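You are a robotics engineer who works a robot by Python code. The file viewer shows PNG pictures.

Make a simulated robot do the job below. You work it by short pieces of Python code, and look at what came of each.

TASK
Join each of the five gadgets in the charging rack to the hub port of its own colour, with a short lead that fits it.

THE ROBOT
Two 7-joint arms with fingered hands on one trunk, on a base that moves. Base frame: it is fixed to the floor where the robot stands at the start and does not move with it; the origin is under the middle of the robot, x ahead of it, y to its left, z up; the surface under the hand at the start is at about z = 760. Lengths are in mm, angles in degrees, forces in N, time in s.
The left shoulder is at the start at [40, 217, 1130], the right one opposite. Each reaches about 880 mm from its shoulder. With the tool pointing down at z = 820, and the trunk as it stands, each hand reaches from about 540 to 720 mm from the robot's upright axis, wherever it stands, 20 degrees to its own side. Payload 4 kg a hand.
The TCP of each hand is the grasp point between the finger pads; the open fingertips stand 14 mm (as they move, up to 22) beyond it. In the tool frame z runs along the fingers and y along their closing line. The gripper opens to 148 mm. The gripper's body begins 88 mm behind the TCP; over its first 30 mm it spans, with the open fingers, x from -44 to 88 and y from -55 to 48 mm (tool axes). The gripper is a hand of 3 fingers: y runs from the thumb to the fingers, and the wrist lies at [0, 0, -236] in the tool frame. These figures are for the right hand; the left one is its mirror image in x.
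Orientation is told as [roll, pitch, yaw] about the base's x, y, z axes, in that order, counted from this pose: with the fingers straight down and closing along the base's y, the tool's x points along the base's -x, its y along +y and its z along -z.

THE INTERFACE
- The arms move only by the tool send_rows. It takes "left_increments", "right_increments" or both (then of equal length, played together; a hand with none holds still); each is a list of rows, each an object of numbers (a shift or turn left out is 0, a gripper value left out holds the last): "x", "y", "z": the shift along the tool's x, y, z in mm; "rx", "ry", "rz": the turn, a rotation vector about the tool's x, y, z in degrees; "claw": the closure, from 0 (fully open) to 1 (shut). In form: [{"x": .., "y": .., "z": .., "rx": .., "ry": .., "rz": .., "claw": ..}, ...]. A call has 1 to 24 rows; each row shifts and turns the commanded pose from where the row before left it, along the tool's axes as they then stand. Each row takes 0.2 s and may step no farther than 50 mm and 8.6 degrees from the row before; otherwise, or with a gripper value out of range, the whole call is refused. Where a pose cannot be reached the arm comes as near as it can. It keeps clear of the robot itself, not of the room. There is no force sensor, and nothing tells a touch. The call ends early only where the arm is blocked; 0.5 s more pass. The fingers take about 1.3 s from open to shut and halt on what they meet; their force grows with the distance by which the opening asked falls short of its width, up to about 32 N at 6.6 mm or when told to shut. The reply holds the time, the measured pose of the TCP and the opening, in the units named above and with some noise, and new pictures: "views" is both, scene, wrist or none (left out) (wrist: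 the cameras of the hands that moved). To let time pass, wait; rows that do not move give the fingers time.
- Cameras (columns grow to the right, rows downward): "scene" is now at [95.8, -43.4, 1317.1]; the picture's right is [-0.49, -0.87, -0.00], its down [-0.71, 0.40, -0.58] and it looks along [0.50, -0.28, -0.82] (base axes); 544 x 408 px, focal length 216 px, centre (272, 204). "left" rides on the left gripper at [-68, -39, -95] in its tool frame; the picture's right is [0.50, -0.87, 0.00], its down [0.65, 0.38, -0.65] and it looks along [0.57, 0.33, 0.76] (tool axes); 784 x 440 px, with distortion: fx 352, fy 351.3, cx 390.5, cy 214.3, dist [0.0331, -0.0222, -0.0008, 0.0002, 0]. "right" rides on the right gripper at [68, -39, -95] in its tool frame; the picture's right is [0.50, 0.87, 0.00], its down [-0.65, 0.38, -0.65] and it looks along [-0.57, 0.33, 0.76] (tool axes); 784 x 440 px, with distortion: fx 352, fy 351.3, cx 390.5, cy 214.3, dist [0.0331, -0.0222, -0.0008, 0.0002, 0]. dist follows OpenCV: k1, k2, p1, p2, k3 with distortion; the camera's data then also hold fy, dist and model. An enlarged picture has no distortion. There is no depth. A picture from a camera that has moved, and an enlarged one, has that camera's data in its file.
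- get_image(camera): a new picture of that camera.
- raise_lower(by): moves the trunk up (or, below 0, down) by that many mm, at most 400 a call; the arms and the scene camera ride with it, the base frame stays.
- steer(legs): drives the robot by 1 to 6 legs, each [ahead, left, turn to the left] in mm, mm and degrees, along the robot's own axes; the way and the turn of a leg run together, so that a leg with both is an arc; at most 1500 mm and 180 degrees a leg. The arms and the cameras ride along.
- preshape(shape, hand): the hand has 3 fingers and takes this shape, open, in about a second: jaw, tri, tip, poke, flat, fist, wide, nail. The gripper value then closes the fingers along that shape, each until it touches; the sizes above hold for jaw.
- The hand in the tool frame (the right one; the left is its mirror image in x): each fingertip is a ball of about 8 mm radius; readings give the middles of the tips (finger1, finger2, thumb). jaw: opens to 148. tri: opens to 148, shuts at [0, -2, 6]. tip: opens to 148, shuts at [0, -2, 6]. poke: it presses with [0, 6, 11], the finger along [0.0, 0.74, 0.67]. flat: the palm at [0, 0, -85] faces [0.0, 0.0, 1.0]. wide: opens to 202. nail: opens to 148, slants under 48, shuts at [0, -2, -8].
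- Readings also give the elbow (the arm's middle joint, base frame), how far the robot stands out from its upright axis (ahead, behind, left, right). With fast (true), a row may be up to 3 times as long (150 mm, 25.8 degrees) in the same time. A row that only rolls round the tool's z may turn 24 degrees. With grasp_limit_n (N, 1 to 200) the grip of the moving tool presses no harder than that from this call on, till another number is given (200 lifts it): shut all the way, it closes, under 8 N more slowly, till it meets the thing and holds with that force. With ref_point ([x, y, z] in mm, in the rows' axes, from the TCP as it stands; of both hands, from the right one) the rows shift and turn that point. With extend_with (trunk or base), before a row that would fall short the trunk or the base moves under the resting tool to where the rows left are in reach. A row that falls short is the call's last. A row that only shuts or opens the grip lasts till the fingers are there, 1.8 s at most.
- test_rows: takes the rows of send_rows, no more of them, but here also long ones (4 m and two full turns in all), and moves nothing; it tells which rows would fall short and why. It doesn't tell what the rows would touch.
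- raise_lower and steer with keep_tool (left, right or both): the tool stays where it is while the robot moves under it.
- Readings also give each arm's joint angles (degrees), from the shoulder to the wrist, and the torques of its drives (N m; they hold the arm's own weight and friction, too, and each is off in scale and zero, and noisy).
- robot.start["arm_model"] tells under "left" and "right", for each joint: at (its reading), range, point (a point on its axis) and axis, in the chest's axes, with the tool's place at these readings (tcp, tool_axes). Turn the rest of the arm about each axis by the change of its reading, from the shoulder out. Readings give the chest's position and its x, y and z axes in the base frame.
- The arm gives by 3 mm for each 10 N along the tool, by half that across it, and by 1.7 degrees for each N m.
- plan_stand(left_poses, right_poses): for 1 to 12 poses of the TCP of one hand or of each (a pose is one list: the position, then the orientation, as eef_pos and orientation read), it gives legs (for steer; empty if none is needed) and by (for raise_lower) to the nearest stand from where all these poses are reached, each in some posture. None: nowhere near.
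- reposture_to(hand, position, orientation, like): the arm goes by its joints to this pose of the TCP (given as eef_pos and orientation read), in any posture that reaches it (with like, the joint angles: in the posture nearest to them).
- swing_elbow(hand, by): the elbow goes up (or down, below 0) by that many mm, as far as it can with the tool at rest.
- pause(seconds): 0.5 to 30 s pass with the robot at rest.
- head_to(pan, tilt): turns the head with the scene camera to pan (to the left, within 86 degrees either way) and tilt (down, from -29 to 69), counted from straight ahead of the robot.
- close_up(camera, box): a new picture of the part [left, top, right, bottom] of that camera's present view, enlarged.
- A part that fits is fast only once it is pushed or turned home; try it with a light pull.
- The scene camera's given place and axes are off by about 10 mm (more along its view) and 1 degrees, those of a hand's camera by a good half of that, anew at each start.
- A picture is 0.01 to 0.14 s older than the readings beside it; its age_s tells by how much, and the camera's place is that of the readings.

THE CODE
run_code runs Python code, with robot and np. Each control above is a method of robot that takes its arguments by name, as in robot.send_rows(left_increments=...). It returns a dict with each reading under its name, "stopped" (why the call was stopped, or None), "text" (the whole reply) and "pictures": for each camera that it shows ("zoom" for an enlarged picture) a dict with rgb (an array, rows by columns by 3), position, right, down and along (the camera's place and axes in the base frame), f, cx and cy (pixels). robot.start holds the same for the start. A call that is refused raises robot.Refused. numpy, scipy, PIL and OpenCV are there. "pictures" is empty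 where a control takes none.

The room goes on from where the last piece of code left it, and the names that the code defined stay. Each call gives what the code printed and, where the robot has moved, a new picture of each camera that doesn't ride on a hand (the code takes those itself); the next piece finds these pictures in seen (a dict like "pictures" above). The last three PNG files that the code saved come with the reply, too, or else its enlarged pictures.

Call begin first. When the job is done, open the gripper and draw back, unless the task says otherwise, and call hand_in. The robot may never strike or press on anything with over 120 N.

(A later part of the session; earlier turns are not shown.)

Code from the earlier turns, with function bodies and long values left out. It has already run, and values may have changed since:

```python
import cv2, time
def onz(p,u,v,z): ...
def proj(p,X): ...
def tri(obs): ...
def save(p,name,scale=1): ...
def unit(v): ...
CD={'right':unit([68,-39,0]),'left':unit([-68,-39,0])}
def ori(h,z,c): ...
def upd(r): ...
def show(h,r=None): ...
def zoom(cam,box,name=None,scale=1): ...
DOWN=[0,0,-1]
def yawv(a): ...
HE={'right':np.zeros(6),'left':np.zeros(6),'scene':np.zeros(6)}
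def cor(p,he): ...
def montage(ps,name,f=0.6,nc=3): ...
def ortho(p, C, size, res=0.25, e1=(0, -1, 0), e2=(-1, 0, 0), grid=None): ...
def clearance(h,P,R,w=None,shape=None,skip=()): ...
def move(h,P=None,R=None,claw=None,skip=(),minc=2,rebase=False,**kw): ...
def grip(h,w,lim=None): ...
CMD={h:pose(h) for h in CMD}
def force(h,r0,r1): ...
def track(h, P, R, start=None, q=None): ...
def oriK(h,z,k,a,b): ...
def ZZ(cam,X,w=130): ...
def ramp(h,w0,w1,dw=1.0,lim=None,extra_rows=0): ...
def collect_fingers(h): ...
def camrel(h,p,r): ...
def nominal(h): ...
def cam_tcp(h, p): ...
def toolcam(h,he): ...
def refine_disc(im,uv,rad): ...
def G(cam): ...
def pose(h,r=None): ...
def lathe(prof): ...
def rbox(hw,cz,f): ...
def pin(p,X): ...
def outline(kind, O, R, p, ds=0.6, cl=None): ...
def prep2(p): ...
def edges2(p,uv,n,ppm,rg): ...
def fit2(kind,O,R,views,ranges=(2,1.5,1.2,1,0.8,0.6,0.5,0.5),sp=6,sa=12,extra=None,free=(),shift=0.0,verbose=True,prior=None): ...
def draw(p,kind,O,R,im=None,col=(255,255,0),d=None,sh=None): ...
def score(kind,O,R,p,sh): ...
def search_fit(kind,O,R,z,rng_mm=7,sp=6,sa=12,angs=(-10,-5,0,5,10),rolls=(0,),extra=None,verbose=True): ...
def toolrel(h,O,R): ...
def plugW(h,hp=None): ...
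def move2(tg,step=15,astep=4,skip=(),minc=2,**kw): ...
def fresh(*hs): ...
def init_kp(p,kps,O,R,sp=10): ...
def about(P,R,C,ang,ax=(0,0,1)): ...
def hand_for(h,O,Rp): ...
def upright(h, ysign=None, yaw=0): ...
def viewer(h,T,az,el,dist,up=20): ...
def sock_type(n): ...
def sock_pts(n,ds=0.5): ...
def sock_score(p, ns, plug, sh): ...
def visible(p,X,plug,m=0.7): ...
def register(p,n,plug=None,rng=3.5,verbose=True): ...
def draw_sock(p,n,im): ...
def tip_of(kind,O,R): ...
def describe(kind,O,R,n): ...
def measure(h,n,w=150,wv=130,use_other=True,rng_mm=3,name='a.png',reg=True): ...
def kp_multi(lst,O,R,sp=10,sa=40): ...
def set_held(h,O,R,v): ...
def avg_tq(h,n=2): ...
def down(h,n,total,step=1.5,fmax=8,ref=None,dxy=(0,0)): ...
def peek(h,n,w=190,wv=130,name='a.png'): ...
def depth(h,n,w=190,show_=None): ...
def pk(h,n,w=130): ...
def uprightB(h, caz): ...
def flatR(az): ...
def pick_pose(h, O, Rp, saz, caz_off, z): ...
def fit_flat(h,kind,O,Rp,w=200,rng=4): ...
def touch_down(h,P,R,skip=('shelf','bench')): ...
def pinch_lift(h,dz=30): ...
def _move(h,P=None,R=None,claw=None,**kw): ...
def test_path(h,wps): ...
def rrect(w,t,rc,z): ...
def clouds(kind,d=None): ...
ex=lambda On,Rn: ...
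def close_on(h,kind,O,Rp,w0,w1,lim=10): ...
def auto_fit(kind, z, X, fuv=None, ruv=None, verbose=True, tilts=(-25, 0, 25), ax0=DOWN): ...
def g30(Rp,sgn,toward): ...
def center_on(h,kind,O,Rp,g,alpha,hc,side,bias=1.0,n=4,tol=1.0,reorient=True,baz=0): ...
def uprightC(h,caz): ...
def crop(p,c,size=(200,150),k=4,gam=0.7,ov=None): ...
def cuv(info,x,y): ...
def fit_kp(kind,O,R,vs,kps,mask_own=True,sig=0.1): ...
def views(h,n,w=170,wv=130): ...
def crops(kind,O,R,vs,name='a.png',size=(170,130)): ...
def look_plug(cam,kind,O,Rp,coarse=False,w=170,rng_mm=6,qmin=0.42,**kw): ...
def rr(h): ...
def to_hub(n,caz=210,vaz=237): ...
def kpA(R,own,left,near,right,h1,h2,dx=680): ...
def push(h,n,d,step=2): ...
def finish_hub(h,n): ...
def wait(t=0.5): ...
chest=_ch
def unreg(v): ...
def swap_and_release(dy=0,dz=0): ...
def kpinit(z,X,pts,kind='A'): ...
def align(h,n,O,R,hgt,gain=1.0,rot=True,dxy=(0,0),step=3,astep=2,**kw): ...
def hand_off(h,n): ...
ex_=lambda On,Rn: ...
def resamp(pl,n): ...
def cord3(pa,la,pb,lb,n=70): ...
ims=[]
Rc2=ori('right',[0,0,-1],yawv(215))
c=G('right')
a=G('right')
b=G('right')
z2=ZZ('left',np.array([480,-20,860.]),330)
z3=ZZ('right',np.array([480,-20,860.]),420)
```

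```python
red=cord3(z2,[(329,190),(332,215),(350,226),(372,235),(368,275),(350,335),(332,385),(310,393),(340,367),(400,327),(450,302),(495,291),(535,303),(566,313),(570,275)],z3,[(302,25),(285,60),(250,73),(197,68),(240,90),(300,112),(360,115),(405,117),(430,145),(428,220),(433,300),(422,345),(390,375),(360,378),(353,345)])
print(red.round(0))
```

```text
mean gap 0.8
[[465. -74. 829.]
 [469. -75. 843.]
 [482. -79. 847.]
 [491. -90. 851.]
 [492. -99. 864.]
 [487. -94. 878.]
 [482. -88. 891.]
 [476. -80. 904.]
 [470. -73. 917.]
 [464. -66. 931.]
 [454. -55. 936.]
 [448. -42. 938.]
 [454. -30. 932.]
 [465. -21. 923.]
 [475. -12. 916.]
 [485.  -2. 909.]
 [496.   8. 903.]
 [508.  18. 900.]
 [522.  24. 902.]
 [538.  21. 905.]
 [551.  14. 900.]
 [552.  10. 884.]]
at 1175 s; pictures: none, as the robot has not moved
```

```python
r=move('right',[440,-150,1040],ori('right',[0.1,0.4,-0.9],yawv(235)),step=20,astep=5)
Rs_=ori('left',DOWN,yawv(150)); P0=np.array([414,48,820.]); P1=np.array([463,56,818.]); P2=np.array([484,76,818.])
for P in (P0,P1,P2): print({k:round(v) for k,v in clearance('left',P,Rs_,4).items() if v<40})
print(test_path('left',[(P0+[-10,40,130],Rs_),(P0,Rs_),(P1,Rs_),(P2,Rs_)]))
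r=move('left',P0+[-10,70,150],Rs_,step=15,astep=5); grip('left',6,10)
r=move('left',P0+[-6,0,90],step=12); r=move('left',P0,step=8); wait(0.3)
montage([G('left'),G('right'),zoom('scene',[220,240,400,375])],'a.png',1,2)
```

```text
{'plate': 38, 'hub': 16}
{'plate': 36, 'hub': 6, 'rack': 35, 'gB': 30, 'gR': 28}
{'plate': 36, 'hub': 6, 'rack': 21, 'gB': 12, 'gR': 13}
every row is in reach
at 1190 s; pictures: scene, a.png
```

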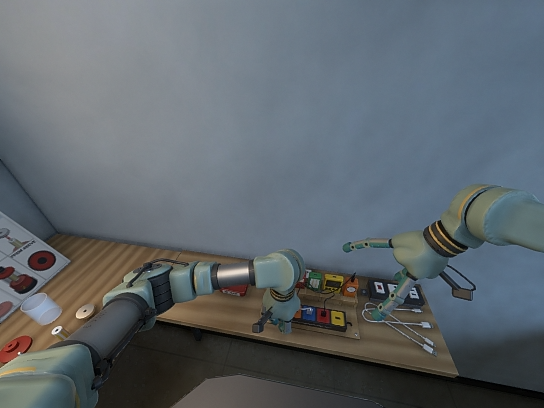

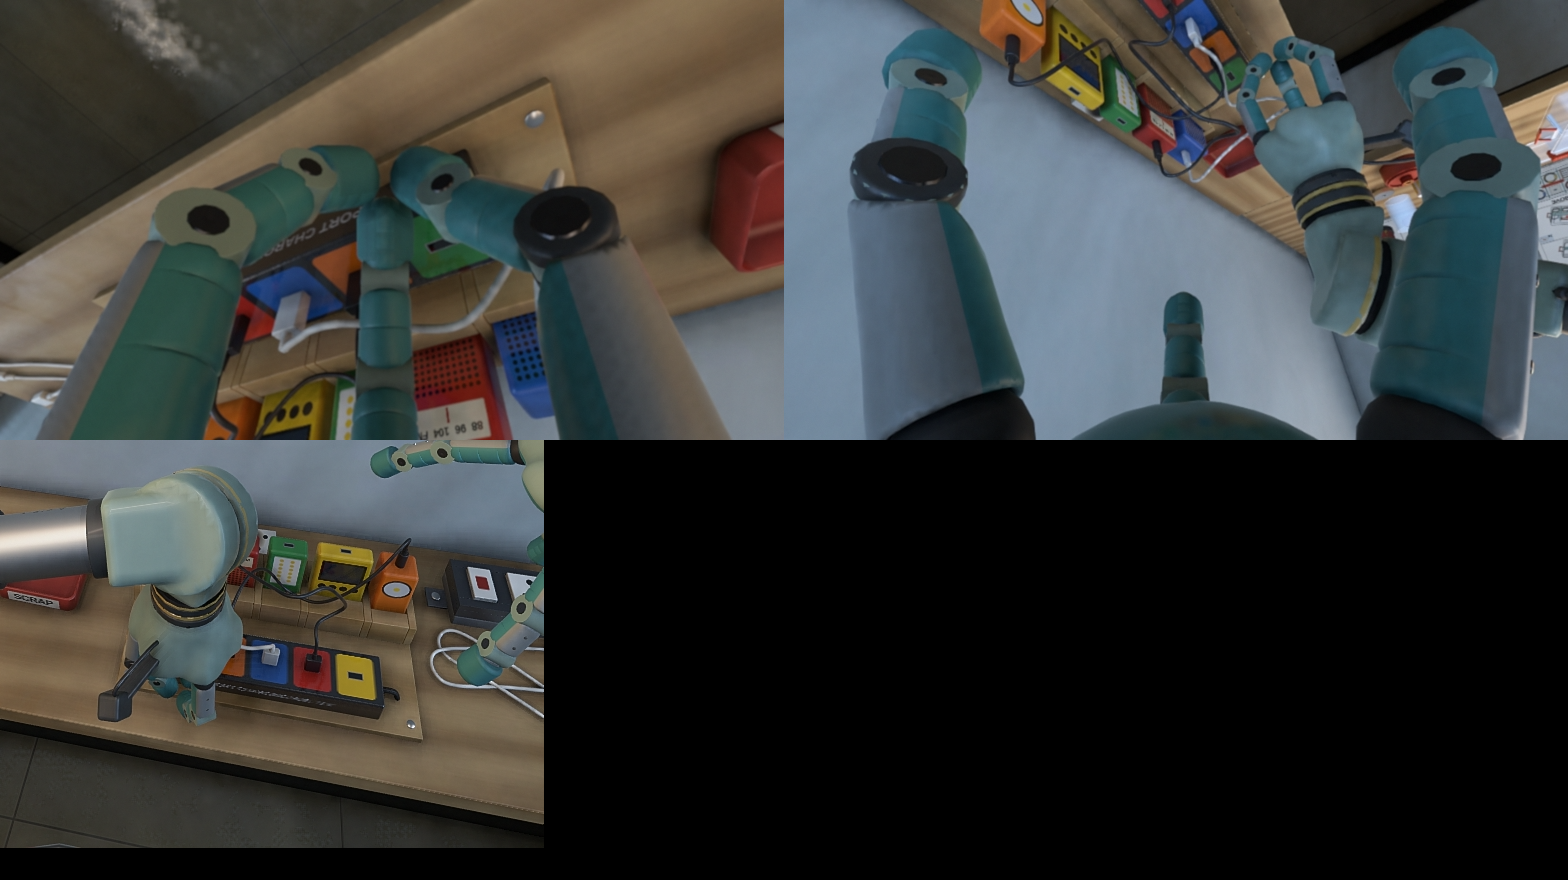

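```python
ref=avg_tq('left',1)
r=move('left',P1,step=4); print(force('left',ref,avg_tq('left',1)).round(1)); a=G('left')
r=move('left',P2,step=4); b=G('left'); r=move('left',[484,100,818],step=4); c=G('left')
r=move('left',[450,58,822],step=6); r=move('left',[430,60,900],step=8); r=move('left',[420,110,960],step=12); wait(0.3)
montage([a,b,c,ZZ('right',np.array([480,50,830.]),200)],'a.png',1,2); zoom('scene',[220,240,400,375],'b.png')
```

```text
[-0.   0.1 -1.8]
at 1205 s; pictures: scene, a.png, b.png
```

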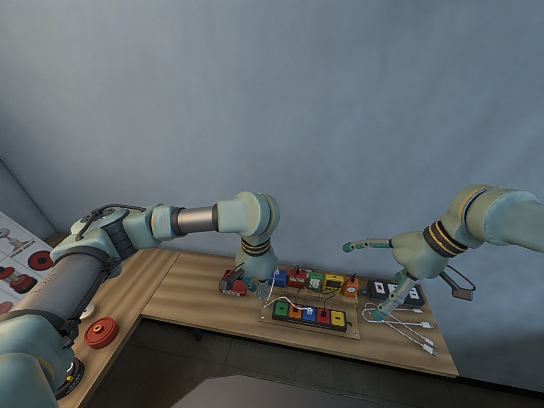

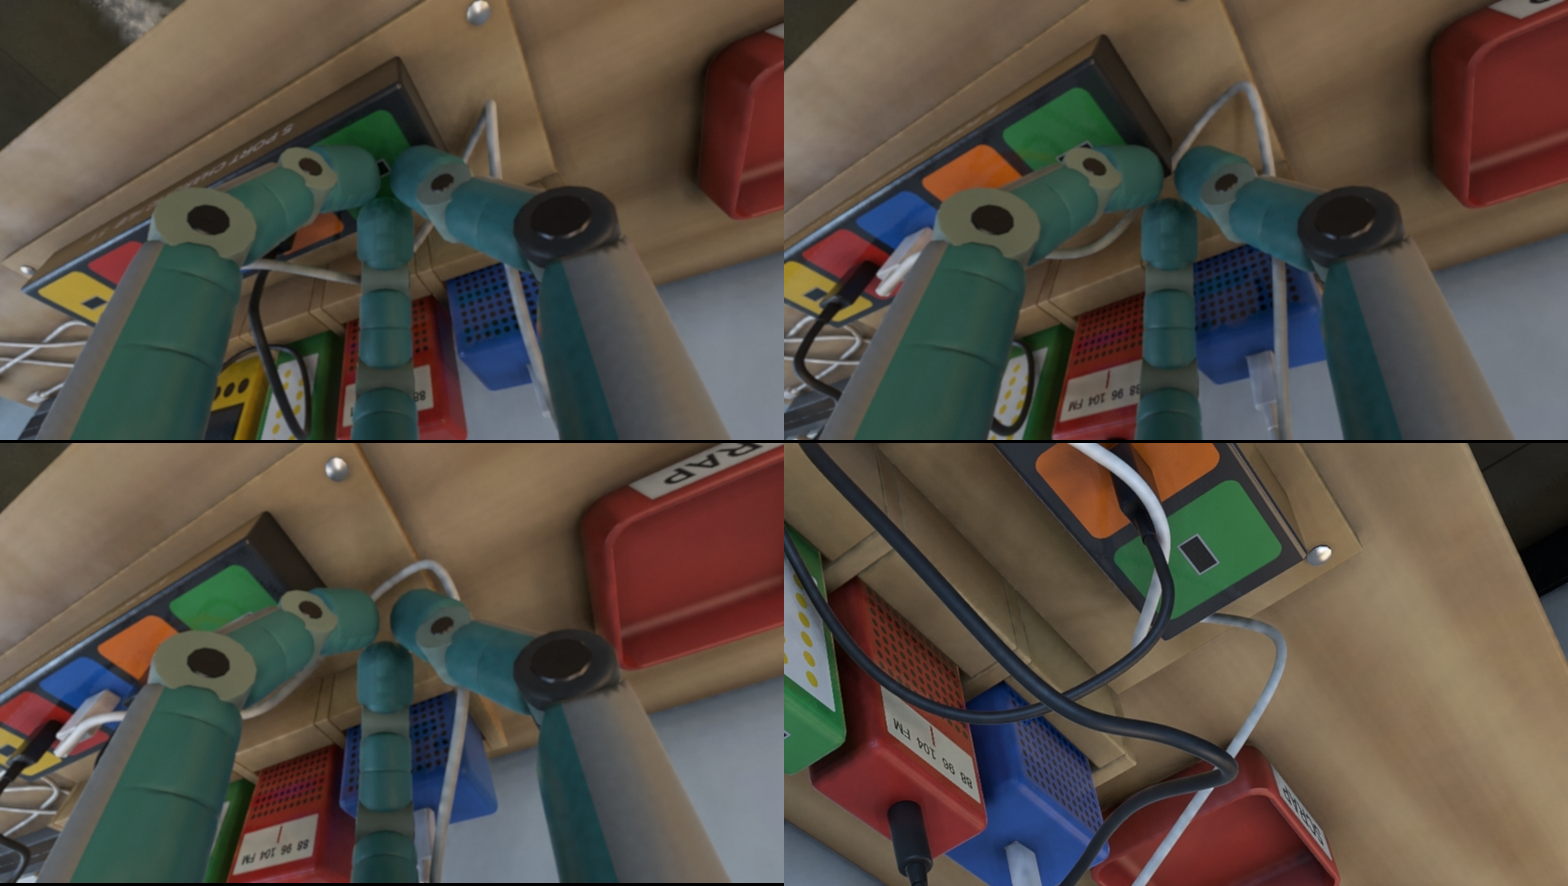

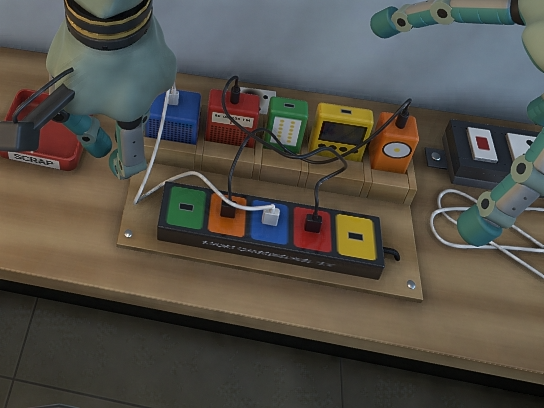

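```python
r=move('left',[420,160,1000],step=15)
cam=np.array([490,-300,1010.]); d=unit([0.1,0,-1]); 
# hand pose whose camera looks almost straight down
c_=np.array([-0.0,-1,0.]); al=np.radians(28); zz=unit(np.array([0,-np.sin(al),-np.cos(al)])); Rr=ori('right',zz,c_)
Pr=cam-78.3*(Rr@CD['right'])+95*zz; print(Pr,track('right',Pr,Rr),test_path('right',[(Pr,Rr)]),{k:round(v) for k,v in clearance('right',Pr,Rr).items() if v<60})
```

```text
[ 490.   -275.47  889.36] (array([  85.,   33., -109.,   97.,  111., -116.,  -44.]), 27) every row is in reach {'rack': 50, 'gO': 42}
at 1207 s; pictures: scene
```

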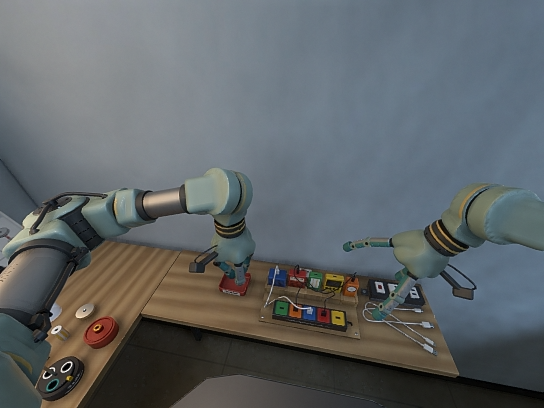

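```python
cam=np.array([485,-350,1030.]); Pr=cam-78.3*(Rr@CD['right'])+95*zz
r=move('right',Pr+[-20,20,110],Rr,step=20,astep=5); r=move('right',Pr,Rr,step=15); wait(0.5); show('right')
z=ZZ('right',np.array([490,-305,764.]),420); im=ortho(z,[490,-305,764],(280,200),0.2,grid=20); save(im,'a.png'); save(z['full'],'b.png')
```

```text
right P [ 485.  -328.4  907.2] z [-0.   -0.47 -0.88] c [-0.   -0.88  0.47] w 148.2 q [  86   41 -106  101  110 -120  -46] stop None
at 1213 s; pictures: scene, a.png, b.png
```

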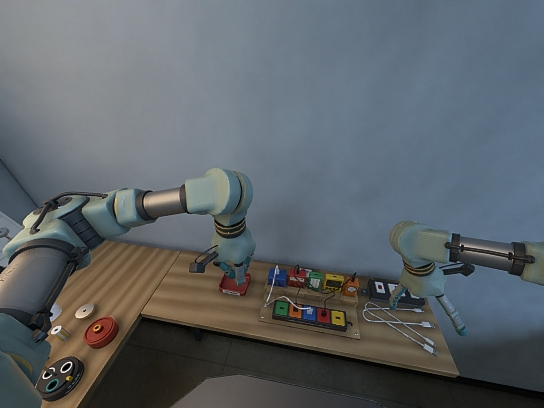

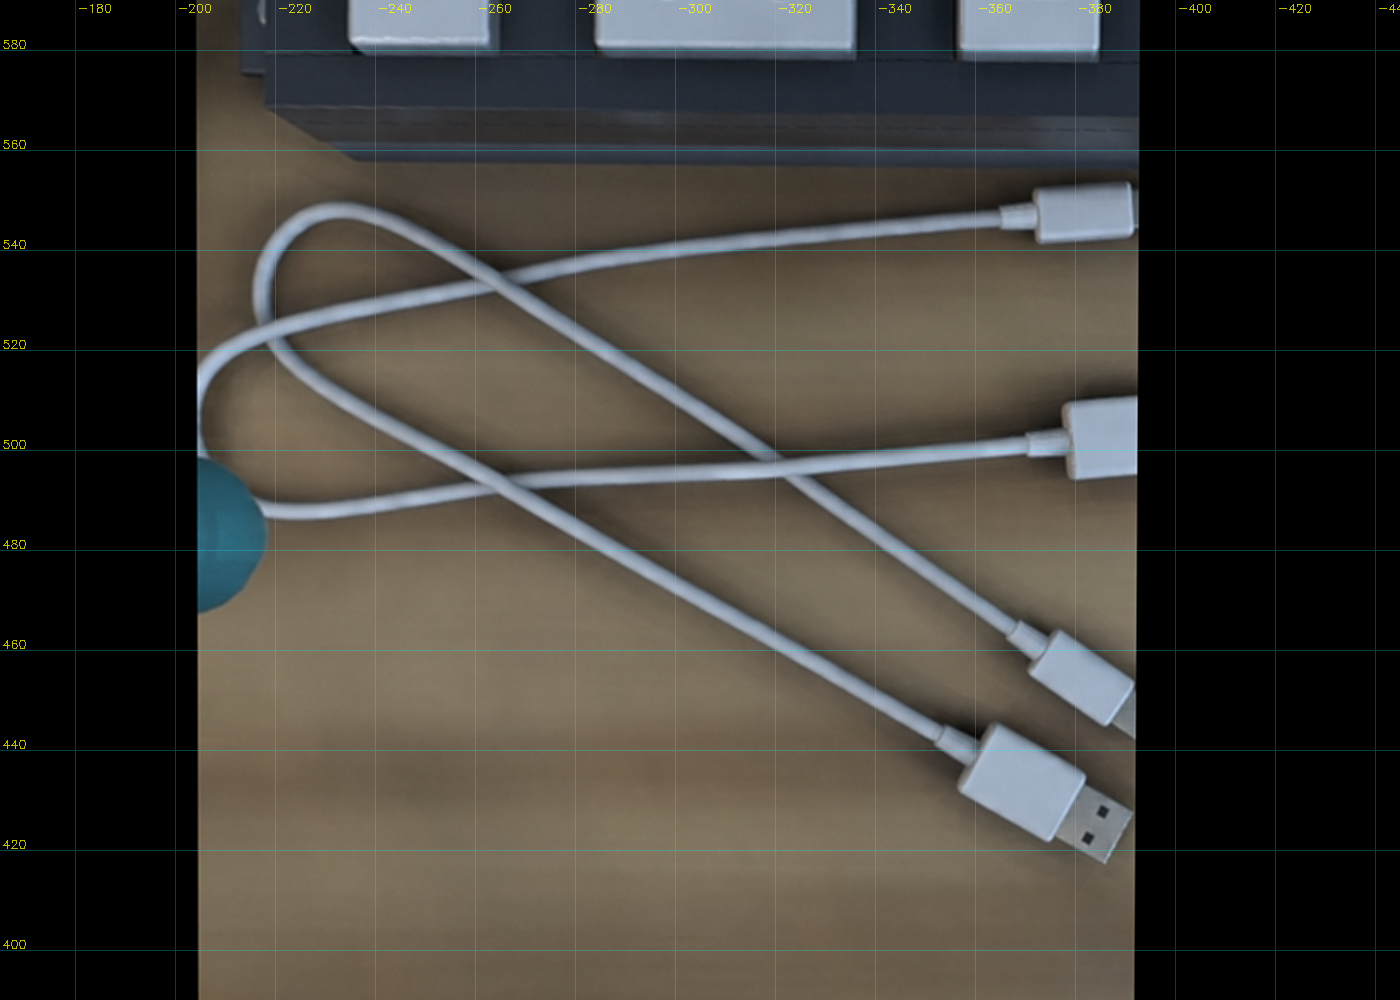

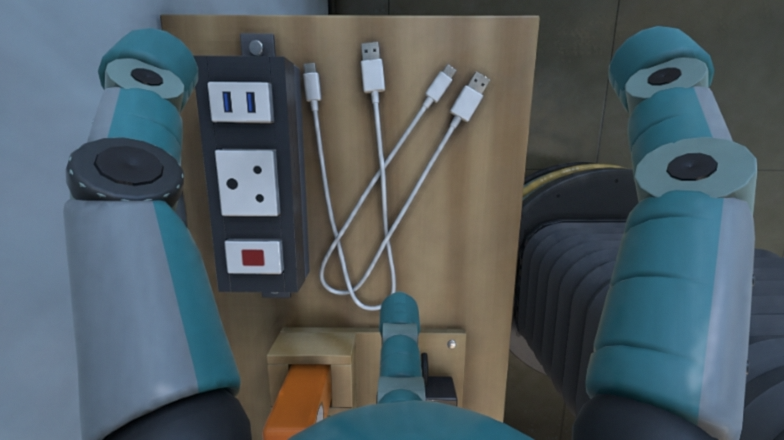

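```python
r=upd(robot.raise_lower(by=68)); fresh(); print(chest()[0])
O=np.array([428.6,-378.3,765.6]); Rp=flatR(242)
P,R=pick_pose('right',O,Rp,152,60,790); print(P,test_path('right',[(P+[0,0,150],R),(P,R)]))
r=move('right',P+[0,0,150],R,step=20,astep=5)
upd(robot.preshape(shape='nail',hand='right')); r=grip('right',38,5)
r=move('right',P+[0,0,20],R,step=15); wait(0.5); show('right')
z,O,Rp=fit_flat('right','A',O,Rp); montage([G('right'),draw(z,'A',O,Rp)],'a.png',1,2)
```

```text
[   2.93    1.08 1305.9 ]
[ 436.62 -370.67  790.  ] every row is in reach
right P [ 438.3 -370.5  810.1] z [ 0.01  0.   -1.  ] c [-0.85 -0.53 -0.01] w 38.0 q [ 59  56 -94  91  90 -72 -32] stop None
fit [(143, 196)] O [ 427.77 -378.27  765.72] axis [-0.49 -0.87 -0.  ] x [ 0.87 -0.49  0.  ]
at 1224 s; pictures: scene, a.png
```

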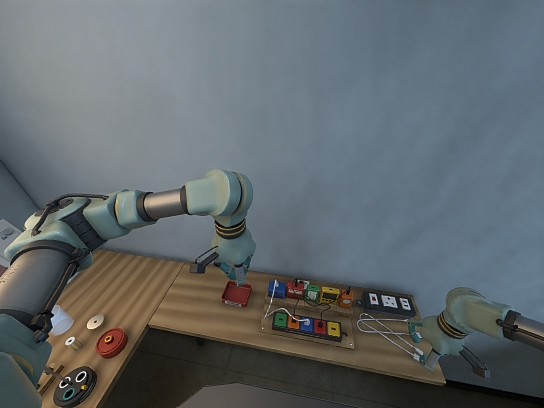

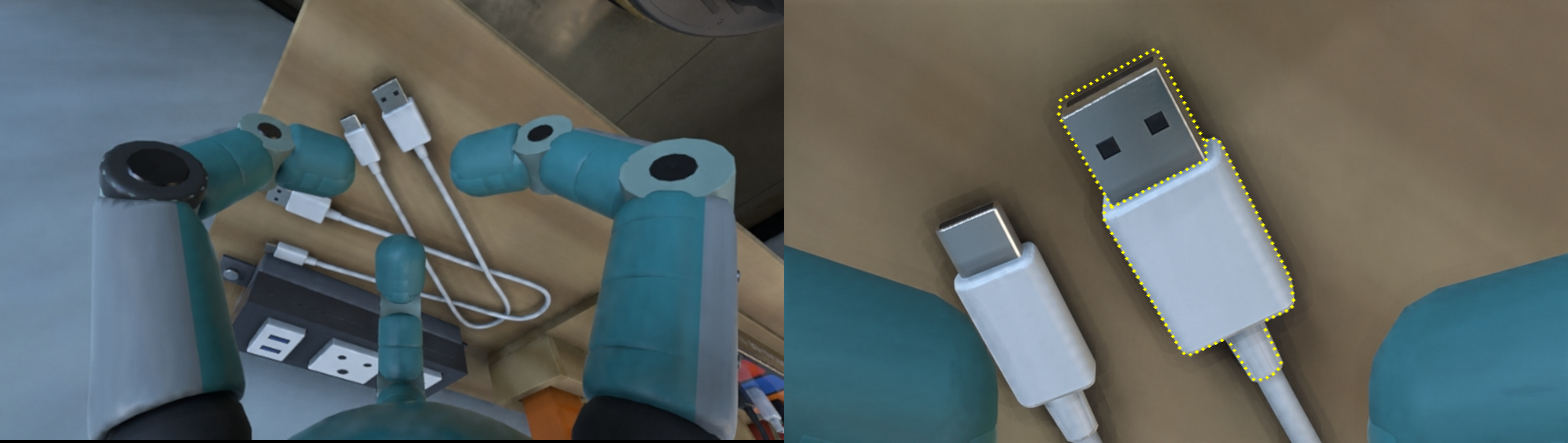

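```python
P,R=pick_pose('right',O,Rp,150.7,60,790); P=P+yawv(150.7)*2.3; move('right',P,R,step=8)
move('right',[P[0],P[1],774],R,skip=('shelf',),step=8); wait(0.3); a=ZZ('right',O-Rp[:,2]*8,300); save(a,'a.png')
```

```text
at 1227 s; pictures: scene, a.png
```

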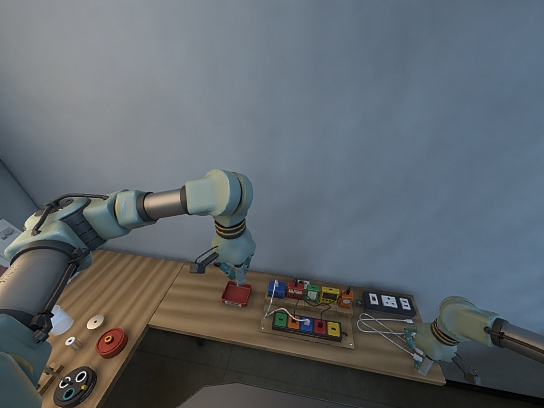

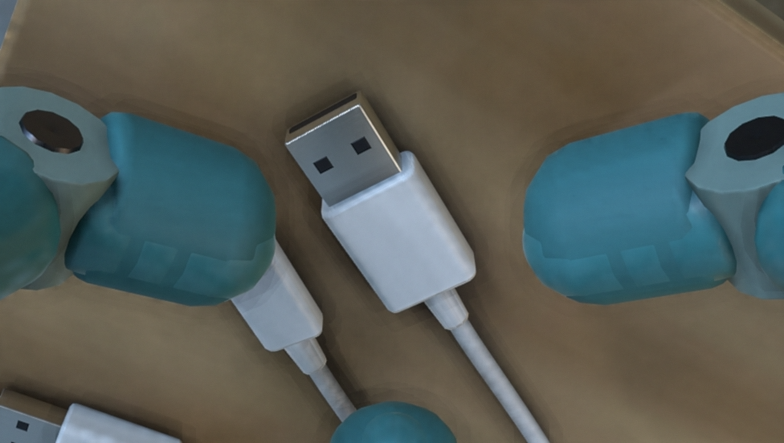

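```python
touch_down('right',P,R); a=ZZ('right',O-Rp[:,2]*8,300)
ims=pinch_lift('right'); montage([a]+ims,'a.png',1,2)
```

```text
contact at 757.0 [-0.1 -0.2  4.5] [ 435.7 -370.1  759.5]
19.5 [[14.6, 8.3, -9.7], [-14.6, 8.1, -9.7], [0.4, -18.3, -8.7]]
19.5 [[13.4, 8.3, -9.7], [-14.6, 8.1, -9.7], [0.4, -18.3, -8.7]]
at 1239 s; pictures: scene, a.png
```

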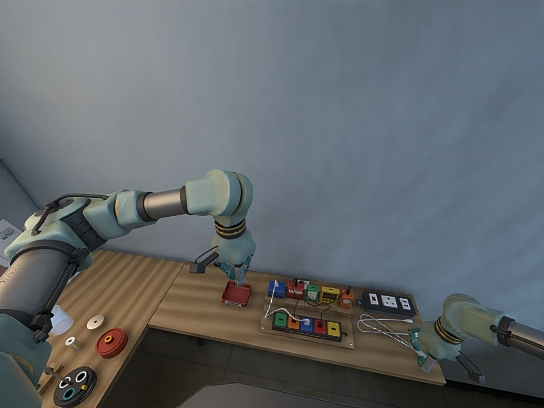

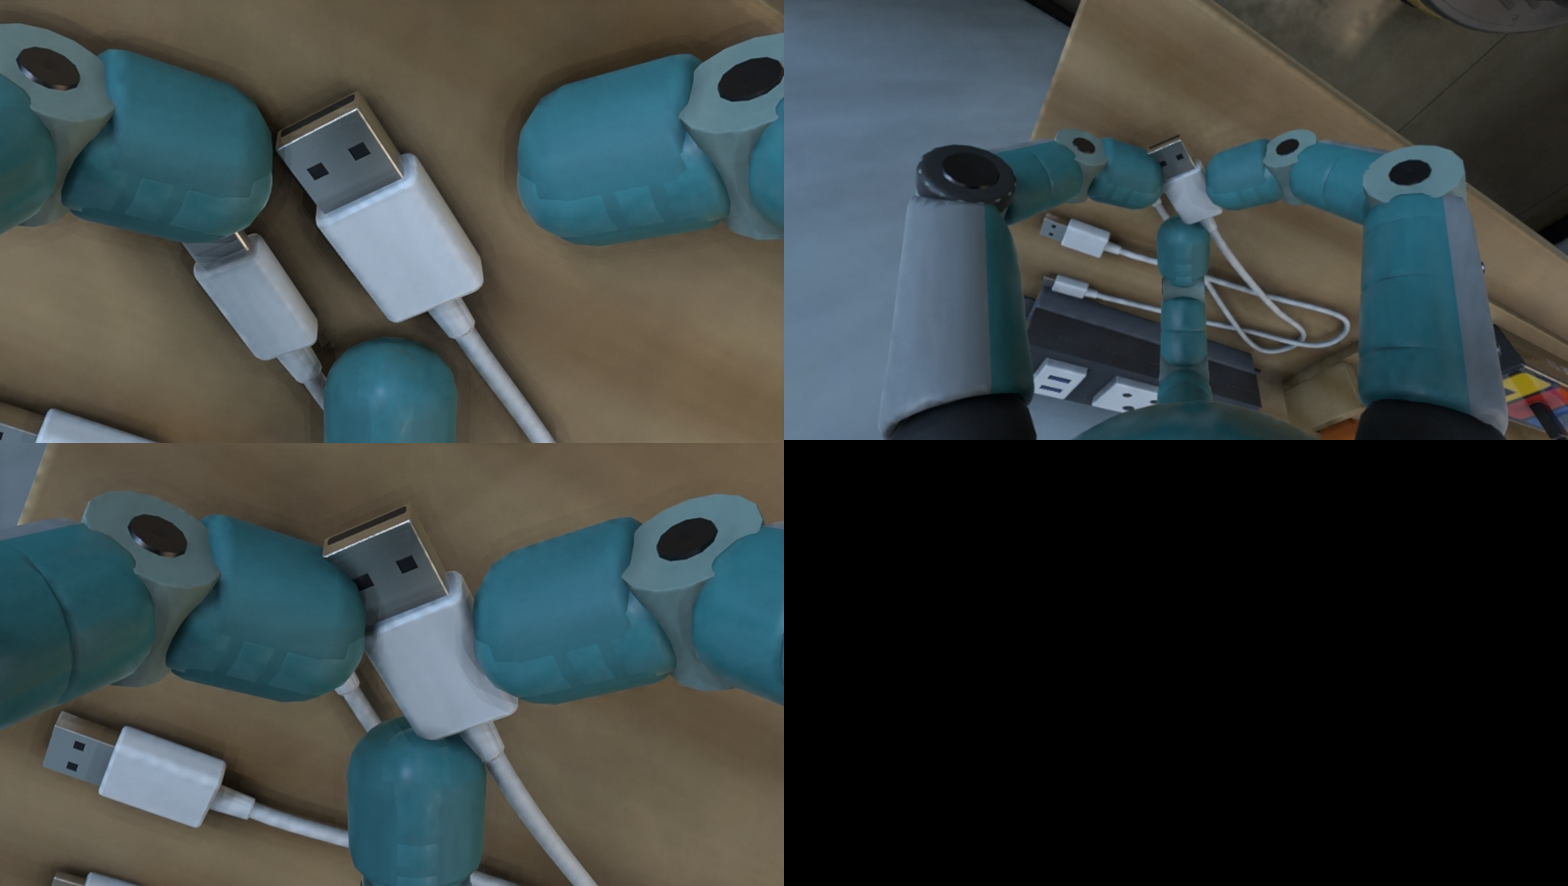

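```python
ims=[]
for P in ([455,-335,875],[478,-295,925],[485,-285,975]):
    r=move('right',P,step=8); ims.append(zoom('scene',[330,270,460,368]))
ims.append(G('right')); montage(ims,'a.png',1,2); print(rr('right'))
```

```text
(19.1, [16.2, 16.9, 18.3], [-9.3, -7.7, -8.7])
at 1246 s; pictures: scene, a.png
```

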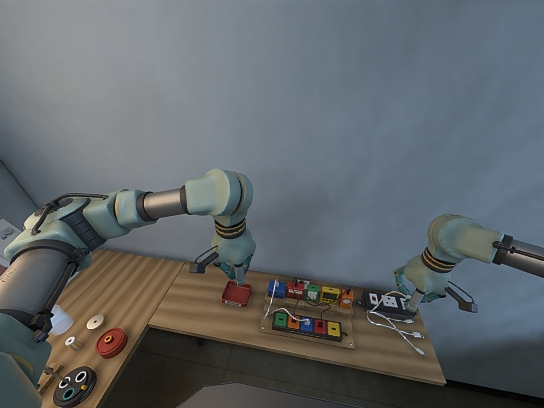

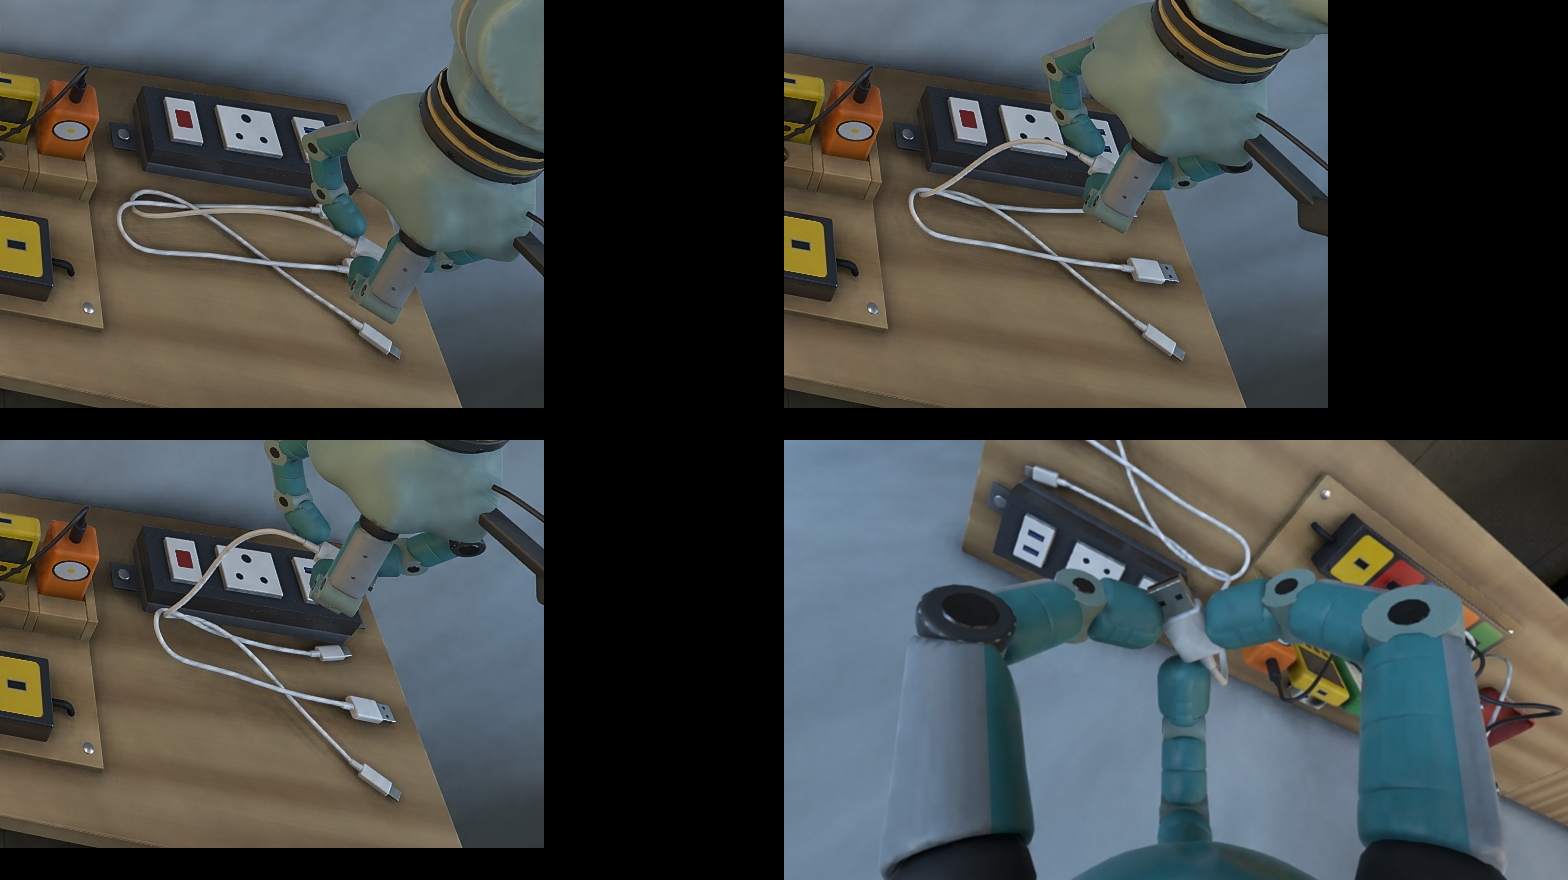

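```python
ims=[]
for P in ([485,-280,1010],[482,-278,1045],[480,-275,1080]):
    r=move('right',P,step=6); ims.append(zoom('scene',[330,255,470,360]))
ims.append(ZZ('right',np.array([500,-280,830.]),330)); montage(ims,'a.png',1,2); print(rr('right'))
```

```text
(19.2, [16.2, 16.3, 18.3], [-9.3, -8.0, -8.7])
at 1252 s; pictures: scene, a.png
```

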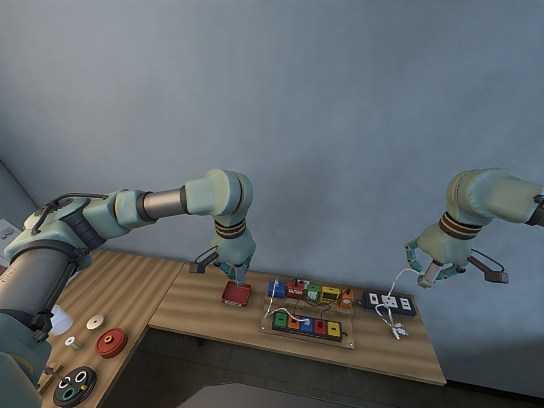

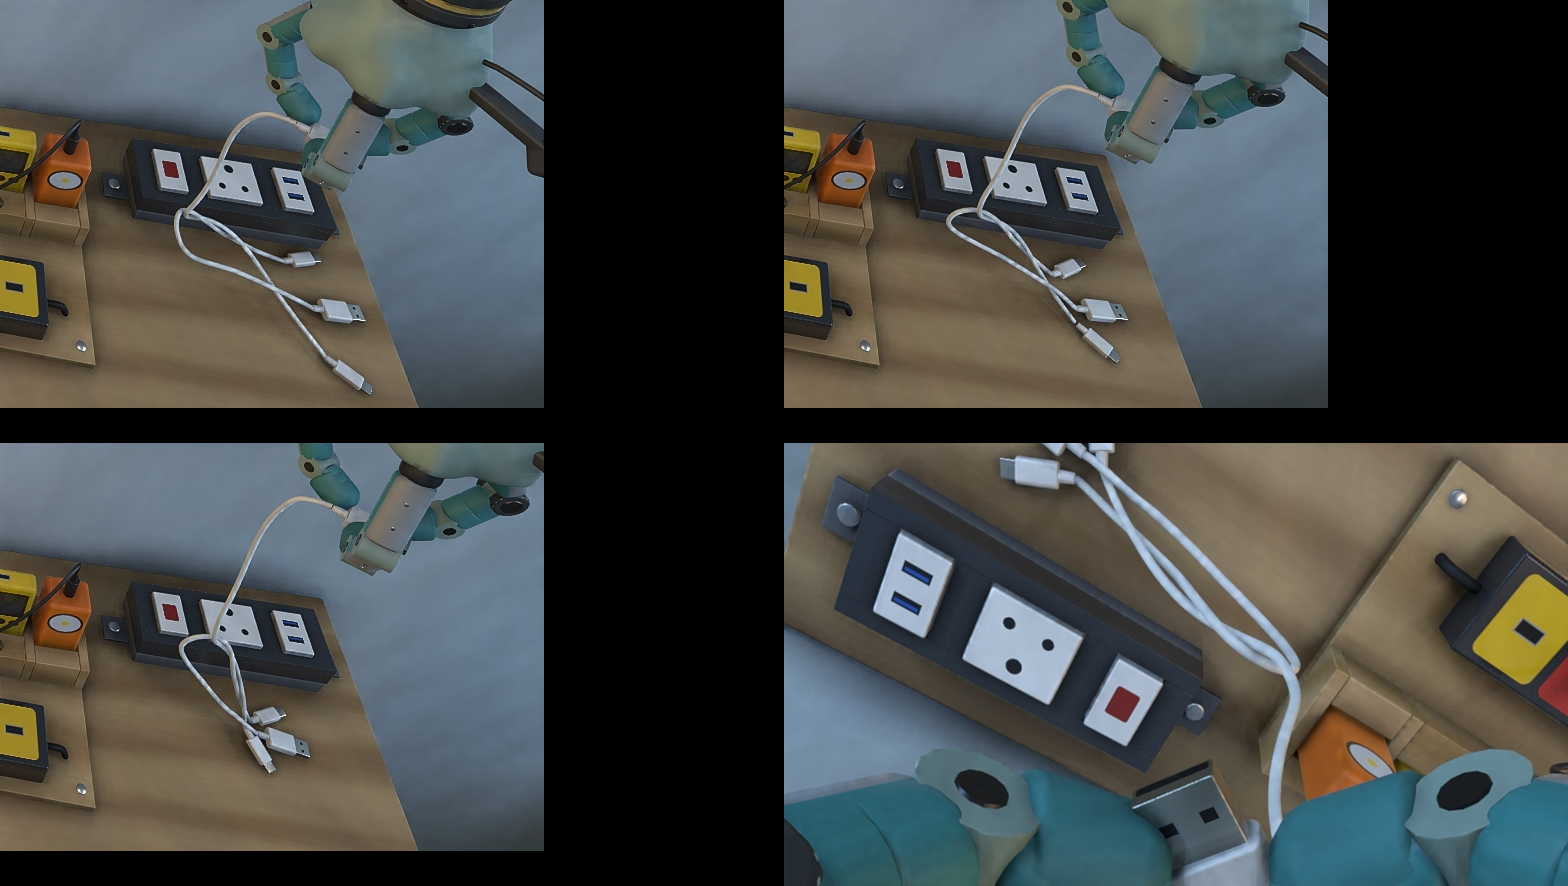

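```python
zl=unit([0.4,-0.7,-0.6]); Rl=oriK('left',zl,DOWN,-0.866,0.5); T=np.array([490,-245,880.]); Pl=T-zl*110
print((Rl@CD['left']).round(2),track('left',Pl+[0,100,80],Rl),test_path('left',[(Pl+[-20,150,110],Rl),(Pl,Rl),(T,Rl)]),{k:round(v) for k,v in clearance('left',T,Rl,44).items() if v<80})
grip('left',44,10); r=move('left',Pl+[-20,150,110],Rl,step=18,astep=5); r=move('left',Pl+[-10,20,20],Rl,step=14); wait(0.5); show('left')
zl_=ZZ('left',T+[0,-30,-20],330); zs=cor(zoom('scene',[350,275,440,343]),HE['scene']); zr=ZZ('right',np.array([495,-280,850.]),330); montage([zl_['full'],zl_,zs,zr],'a.png',1,2)
```

```text
[-0.18 -0.7   0.69] (array([ 39.,  22., -57., 123.,  60., -80., 128.]), 21) every row is in reach {'hub': 69, 'rack': 58, 'gY': 67, 'gO': 43, 'strip': 63, 'other': 66}
left P [ 434.9 -149.6  965.4] z [ 0.39 -0.7  -0.6 ] c [-0.17 -0.7   0.69] w 42.7 q [ 35  12 -63 113  46 -74 126] stop None
at 1263 s; pictures: scene, a.png
```

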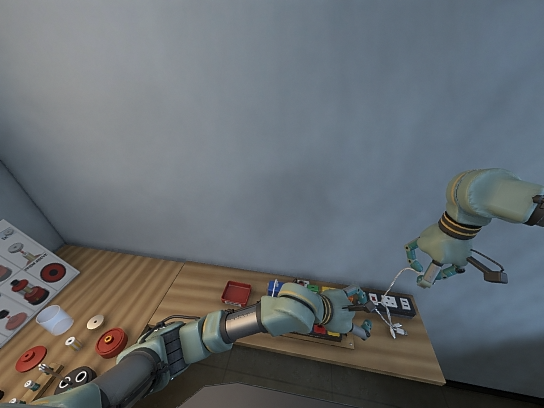

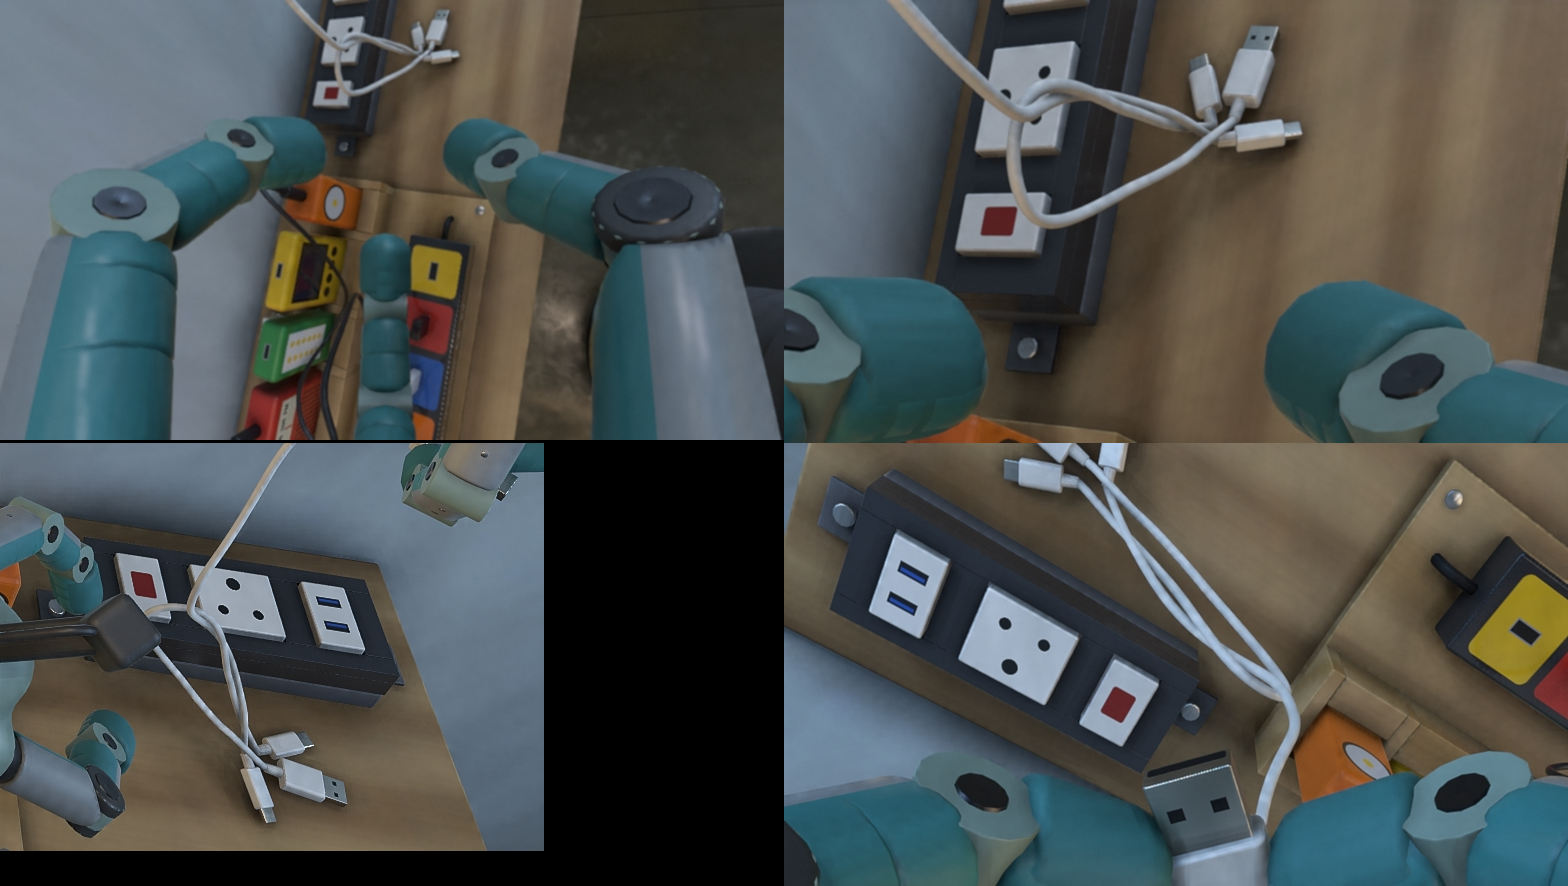

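```python
print('clasp',tri([(zl_,248,105),(zs,192,167),(zr,505,250)]))
s_=cor(ims[2],HE['scene']); print('apex',tri([(zl_,250,217),(s_,181,205)]),tri([(zl_,250,217),(zr,500,240)]))
r2=cord3(zl_,[(232,122),(230,160),(236,200),(255,221),(300,212),(360,185),(410,152),(450,120)],s_,[(212,194),(197,192),(184,197),(181,210),(195,232),(222,262),(250,287),(264,293)]); print(r2[::2].round(0))
print(onz(zl_,470,75,766),onz(zl_,420,88,766),onz(zl_,478,133,768))
```

```text
clasp (array([ 501.83, -233.61,  927.7 ]), [9.87, 13.94, 4.21])
apex (array([ 609.92, -288.16,  749.16]), [3.17, 3.17]) (array([ 510.22, -224.96,  886.83]), [1.72, 1.72])
mean gap 6.3
[[ 567. -282.  837.]
 [ 590. -278.  772.]
 [ 631. -329.  670.]
 [ 654. -368.  604.]
 [ 677. -400.  547.]
 [ 704. -434.  484.]
 [ 739. -473.  412.]
 [ 695. -452.  471.]
 [ 639. -408.  569.]
 [ 585. -363.  666.]
 [ 530. -317.  764.]]
[ 503.49 -339.98  766.  ] [ 524.35 -336.11  766.  ] [ 495.3 -313.9  768. ]
at 1263 s; pictures: none, as the robot has not moved
```

```python
print('clasp',tri([(zl_,248,105),(zr,505,250)]))
zl2=unit([0.65,-0.55,-0.5]); Rl2=oriK('left',zl2,DOWN,0.866,0.5); T=np.array([510,-228,887.]); 
for b_ in ((0.866,0.5),(0.5,0.866),(0,1),(-0.5,0.866)):
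    R_=oriK('left',zl2,DOWN,*b_); print(b_,(R_@CD['left']).round(2),track('left',T-zl2*100,R_),track('left',T,R_),{k:round(v) for k,v in clearance('left',T,R_,44).items() if v<60})
```

```text
clasp (array([ 497.3 , -234.25,  921.04]), [2.49, 2.49])
(0.866, 0.5) [-0.66 -0.1  -0.75] (array([  56.,    6., -103.,  106.,   17.,  -78.,   73.]), 29) (array([  56.,   -4., -104.,   78.,   10.,  -56.,   69.]), 19) {'rack': 55, 'gO': 28, 'strip': 60}
(0.5, 0.866) [-0.75 -0.5  -0.43] (array([ 47.,   7., -92., 106.,  15., -77.,  90.]), 30) (array([ 48.,  -3., -93.,  78.,   8., -55.,  86.]), 20) {'rack': 60, 'gO': 44}
(0, 1) [-0.65 -0.76  0.  ] (array([ 38.,   7., -82., 106.,  14., -75., 106.]), 30) (array([ 41.,  -3., -81.,  78.,   7., -54., 102.]), 20) {'gY': 47, 'gO': 24}
(-0.5, 0.866) [-0.37 -0.82  0.43] (array([ 29.,   5., -71., 106.,  13., -73., 122.]), 28) (array([ 33.,  -5., -70.,  78.,   6., -52., 117.]), 18) {'gY': 43, 'gO': 14}
at 1263 s; pictures: none, as the robot has not moved
```

```python
Rl2=oriK('left',zl2,DOWN,0.25,0.97); r=move('left',T-zl2*105+[0,0,15],Rl2,step=12,astep=4); wait(0.4); show('left')
zl2_=ZZ('left',T+[-5,-30,-25],330); montage([zl2_['full'],zl2_],'a.png',1,2)
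```

```text
left P [ 440.1 -169.6  955.1] z [ 0.66 -0.56 -0.51] c [-0.72 -0.66 -0.21] w 42.7 q [ 43   8 -86 110  17 -80  99] stop None
at 1268 s; pictures: scene, a.png
```

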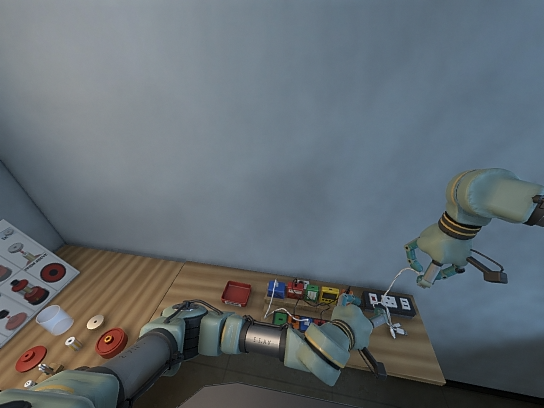

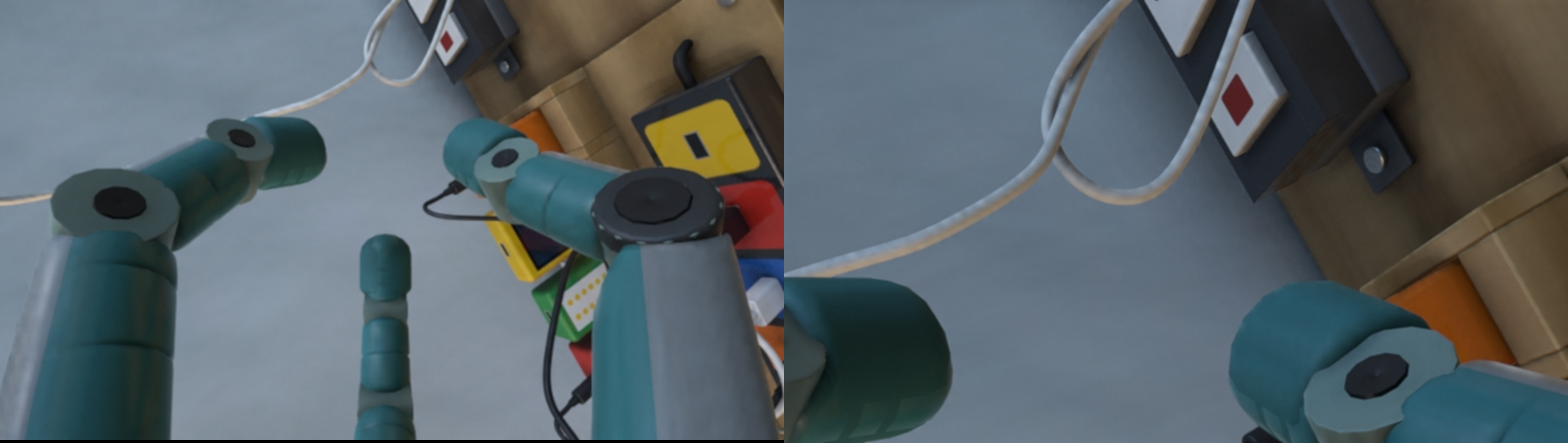

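```python
print('clasp',tri([(zl_,245,108),(zl2_,268,145)]))
r2=cord3(zl_,[(232,122),(230,160),(236,200),(255,221),(300,212),(360,185),(385,170)],zl2_,[(274,158),(292,180),(320,195),(355,195),(390,175),(420,115),(445,55),(463,0)]); print(r2[::2].round(0))
```

```text
clasp (array([ 505.44, -242.49,  906.88]), [0.38, 0.38])
mean gap 0.5
[[ 510. -241.  905.]
 [ 511. -231.  901.]
 [ 513. -227.  893.]
 [ 514. -226.  884.]
 [ 517. -229.  875.]
 [ 513. -234.  868.]
 [ 511. -239.  861.]
 [ 510. -244.  854.]
 [ 508. -250.  848.]
 [ 501. -253.  847.]
 [ 493. -251.  853.]]
at 1268 s; pictures: none, as the robot has not moved
```

```python
zl3=unit([0.7,-0.6,-0.38]); t_=unit([0.15,0.15,-0.98]); t_=unit(t_-zl3*(t_@zl3)); s_=np.cross(zl3,t_); Rl3=ori('left',zl3,-0.5*s_-0.866*t_); T=np.array([513.5,-227,888.])
print(s_.round(2),(Rl3@CD['left']).round(2),test_path('left',[(T-zl3*70,Rl3),(T,Rl3)]),{k:round(v) for k,v in clearance('left',T,Rl3,34).items() if v<80})
r=move('left',T-zl3*75+[0,0,10],Rl3,step=10,astep=5); grip('left',34,5); r=move('left',T-zl3*25,step=8); wait(0.4)
p=G('left'); im=p['rgb'].copy()
for X in list(r2[:14])+[T]: cv2.circle(im,tuple(proj(p,np.array([X]))[0].astype(int)),2,(255,255,0),-1)
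montage([im,ZZ('right',T,260)],'a.png',1,2); print(pose('left')[0]-CMD['left'][0])
```

```text
[0.7  0.68 0.21] [-0.23 -0.7   0.67] every row is in reach {'hub': 66, 'rack': 58, 'gY': 49, 'gO': 18, 'strip': 60}
[-1.66 -0.05 -0.92]
at 1274 s; pictures: scene, a.png
```

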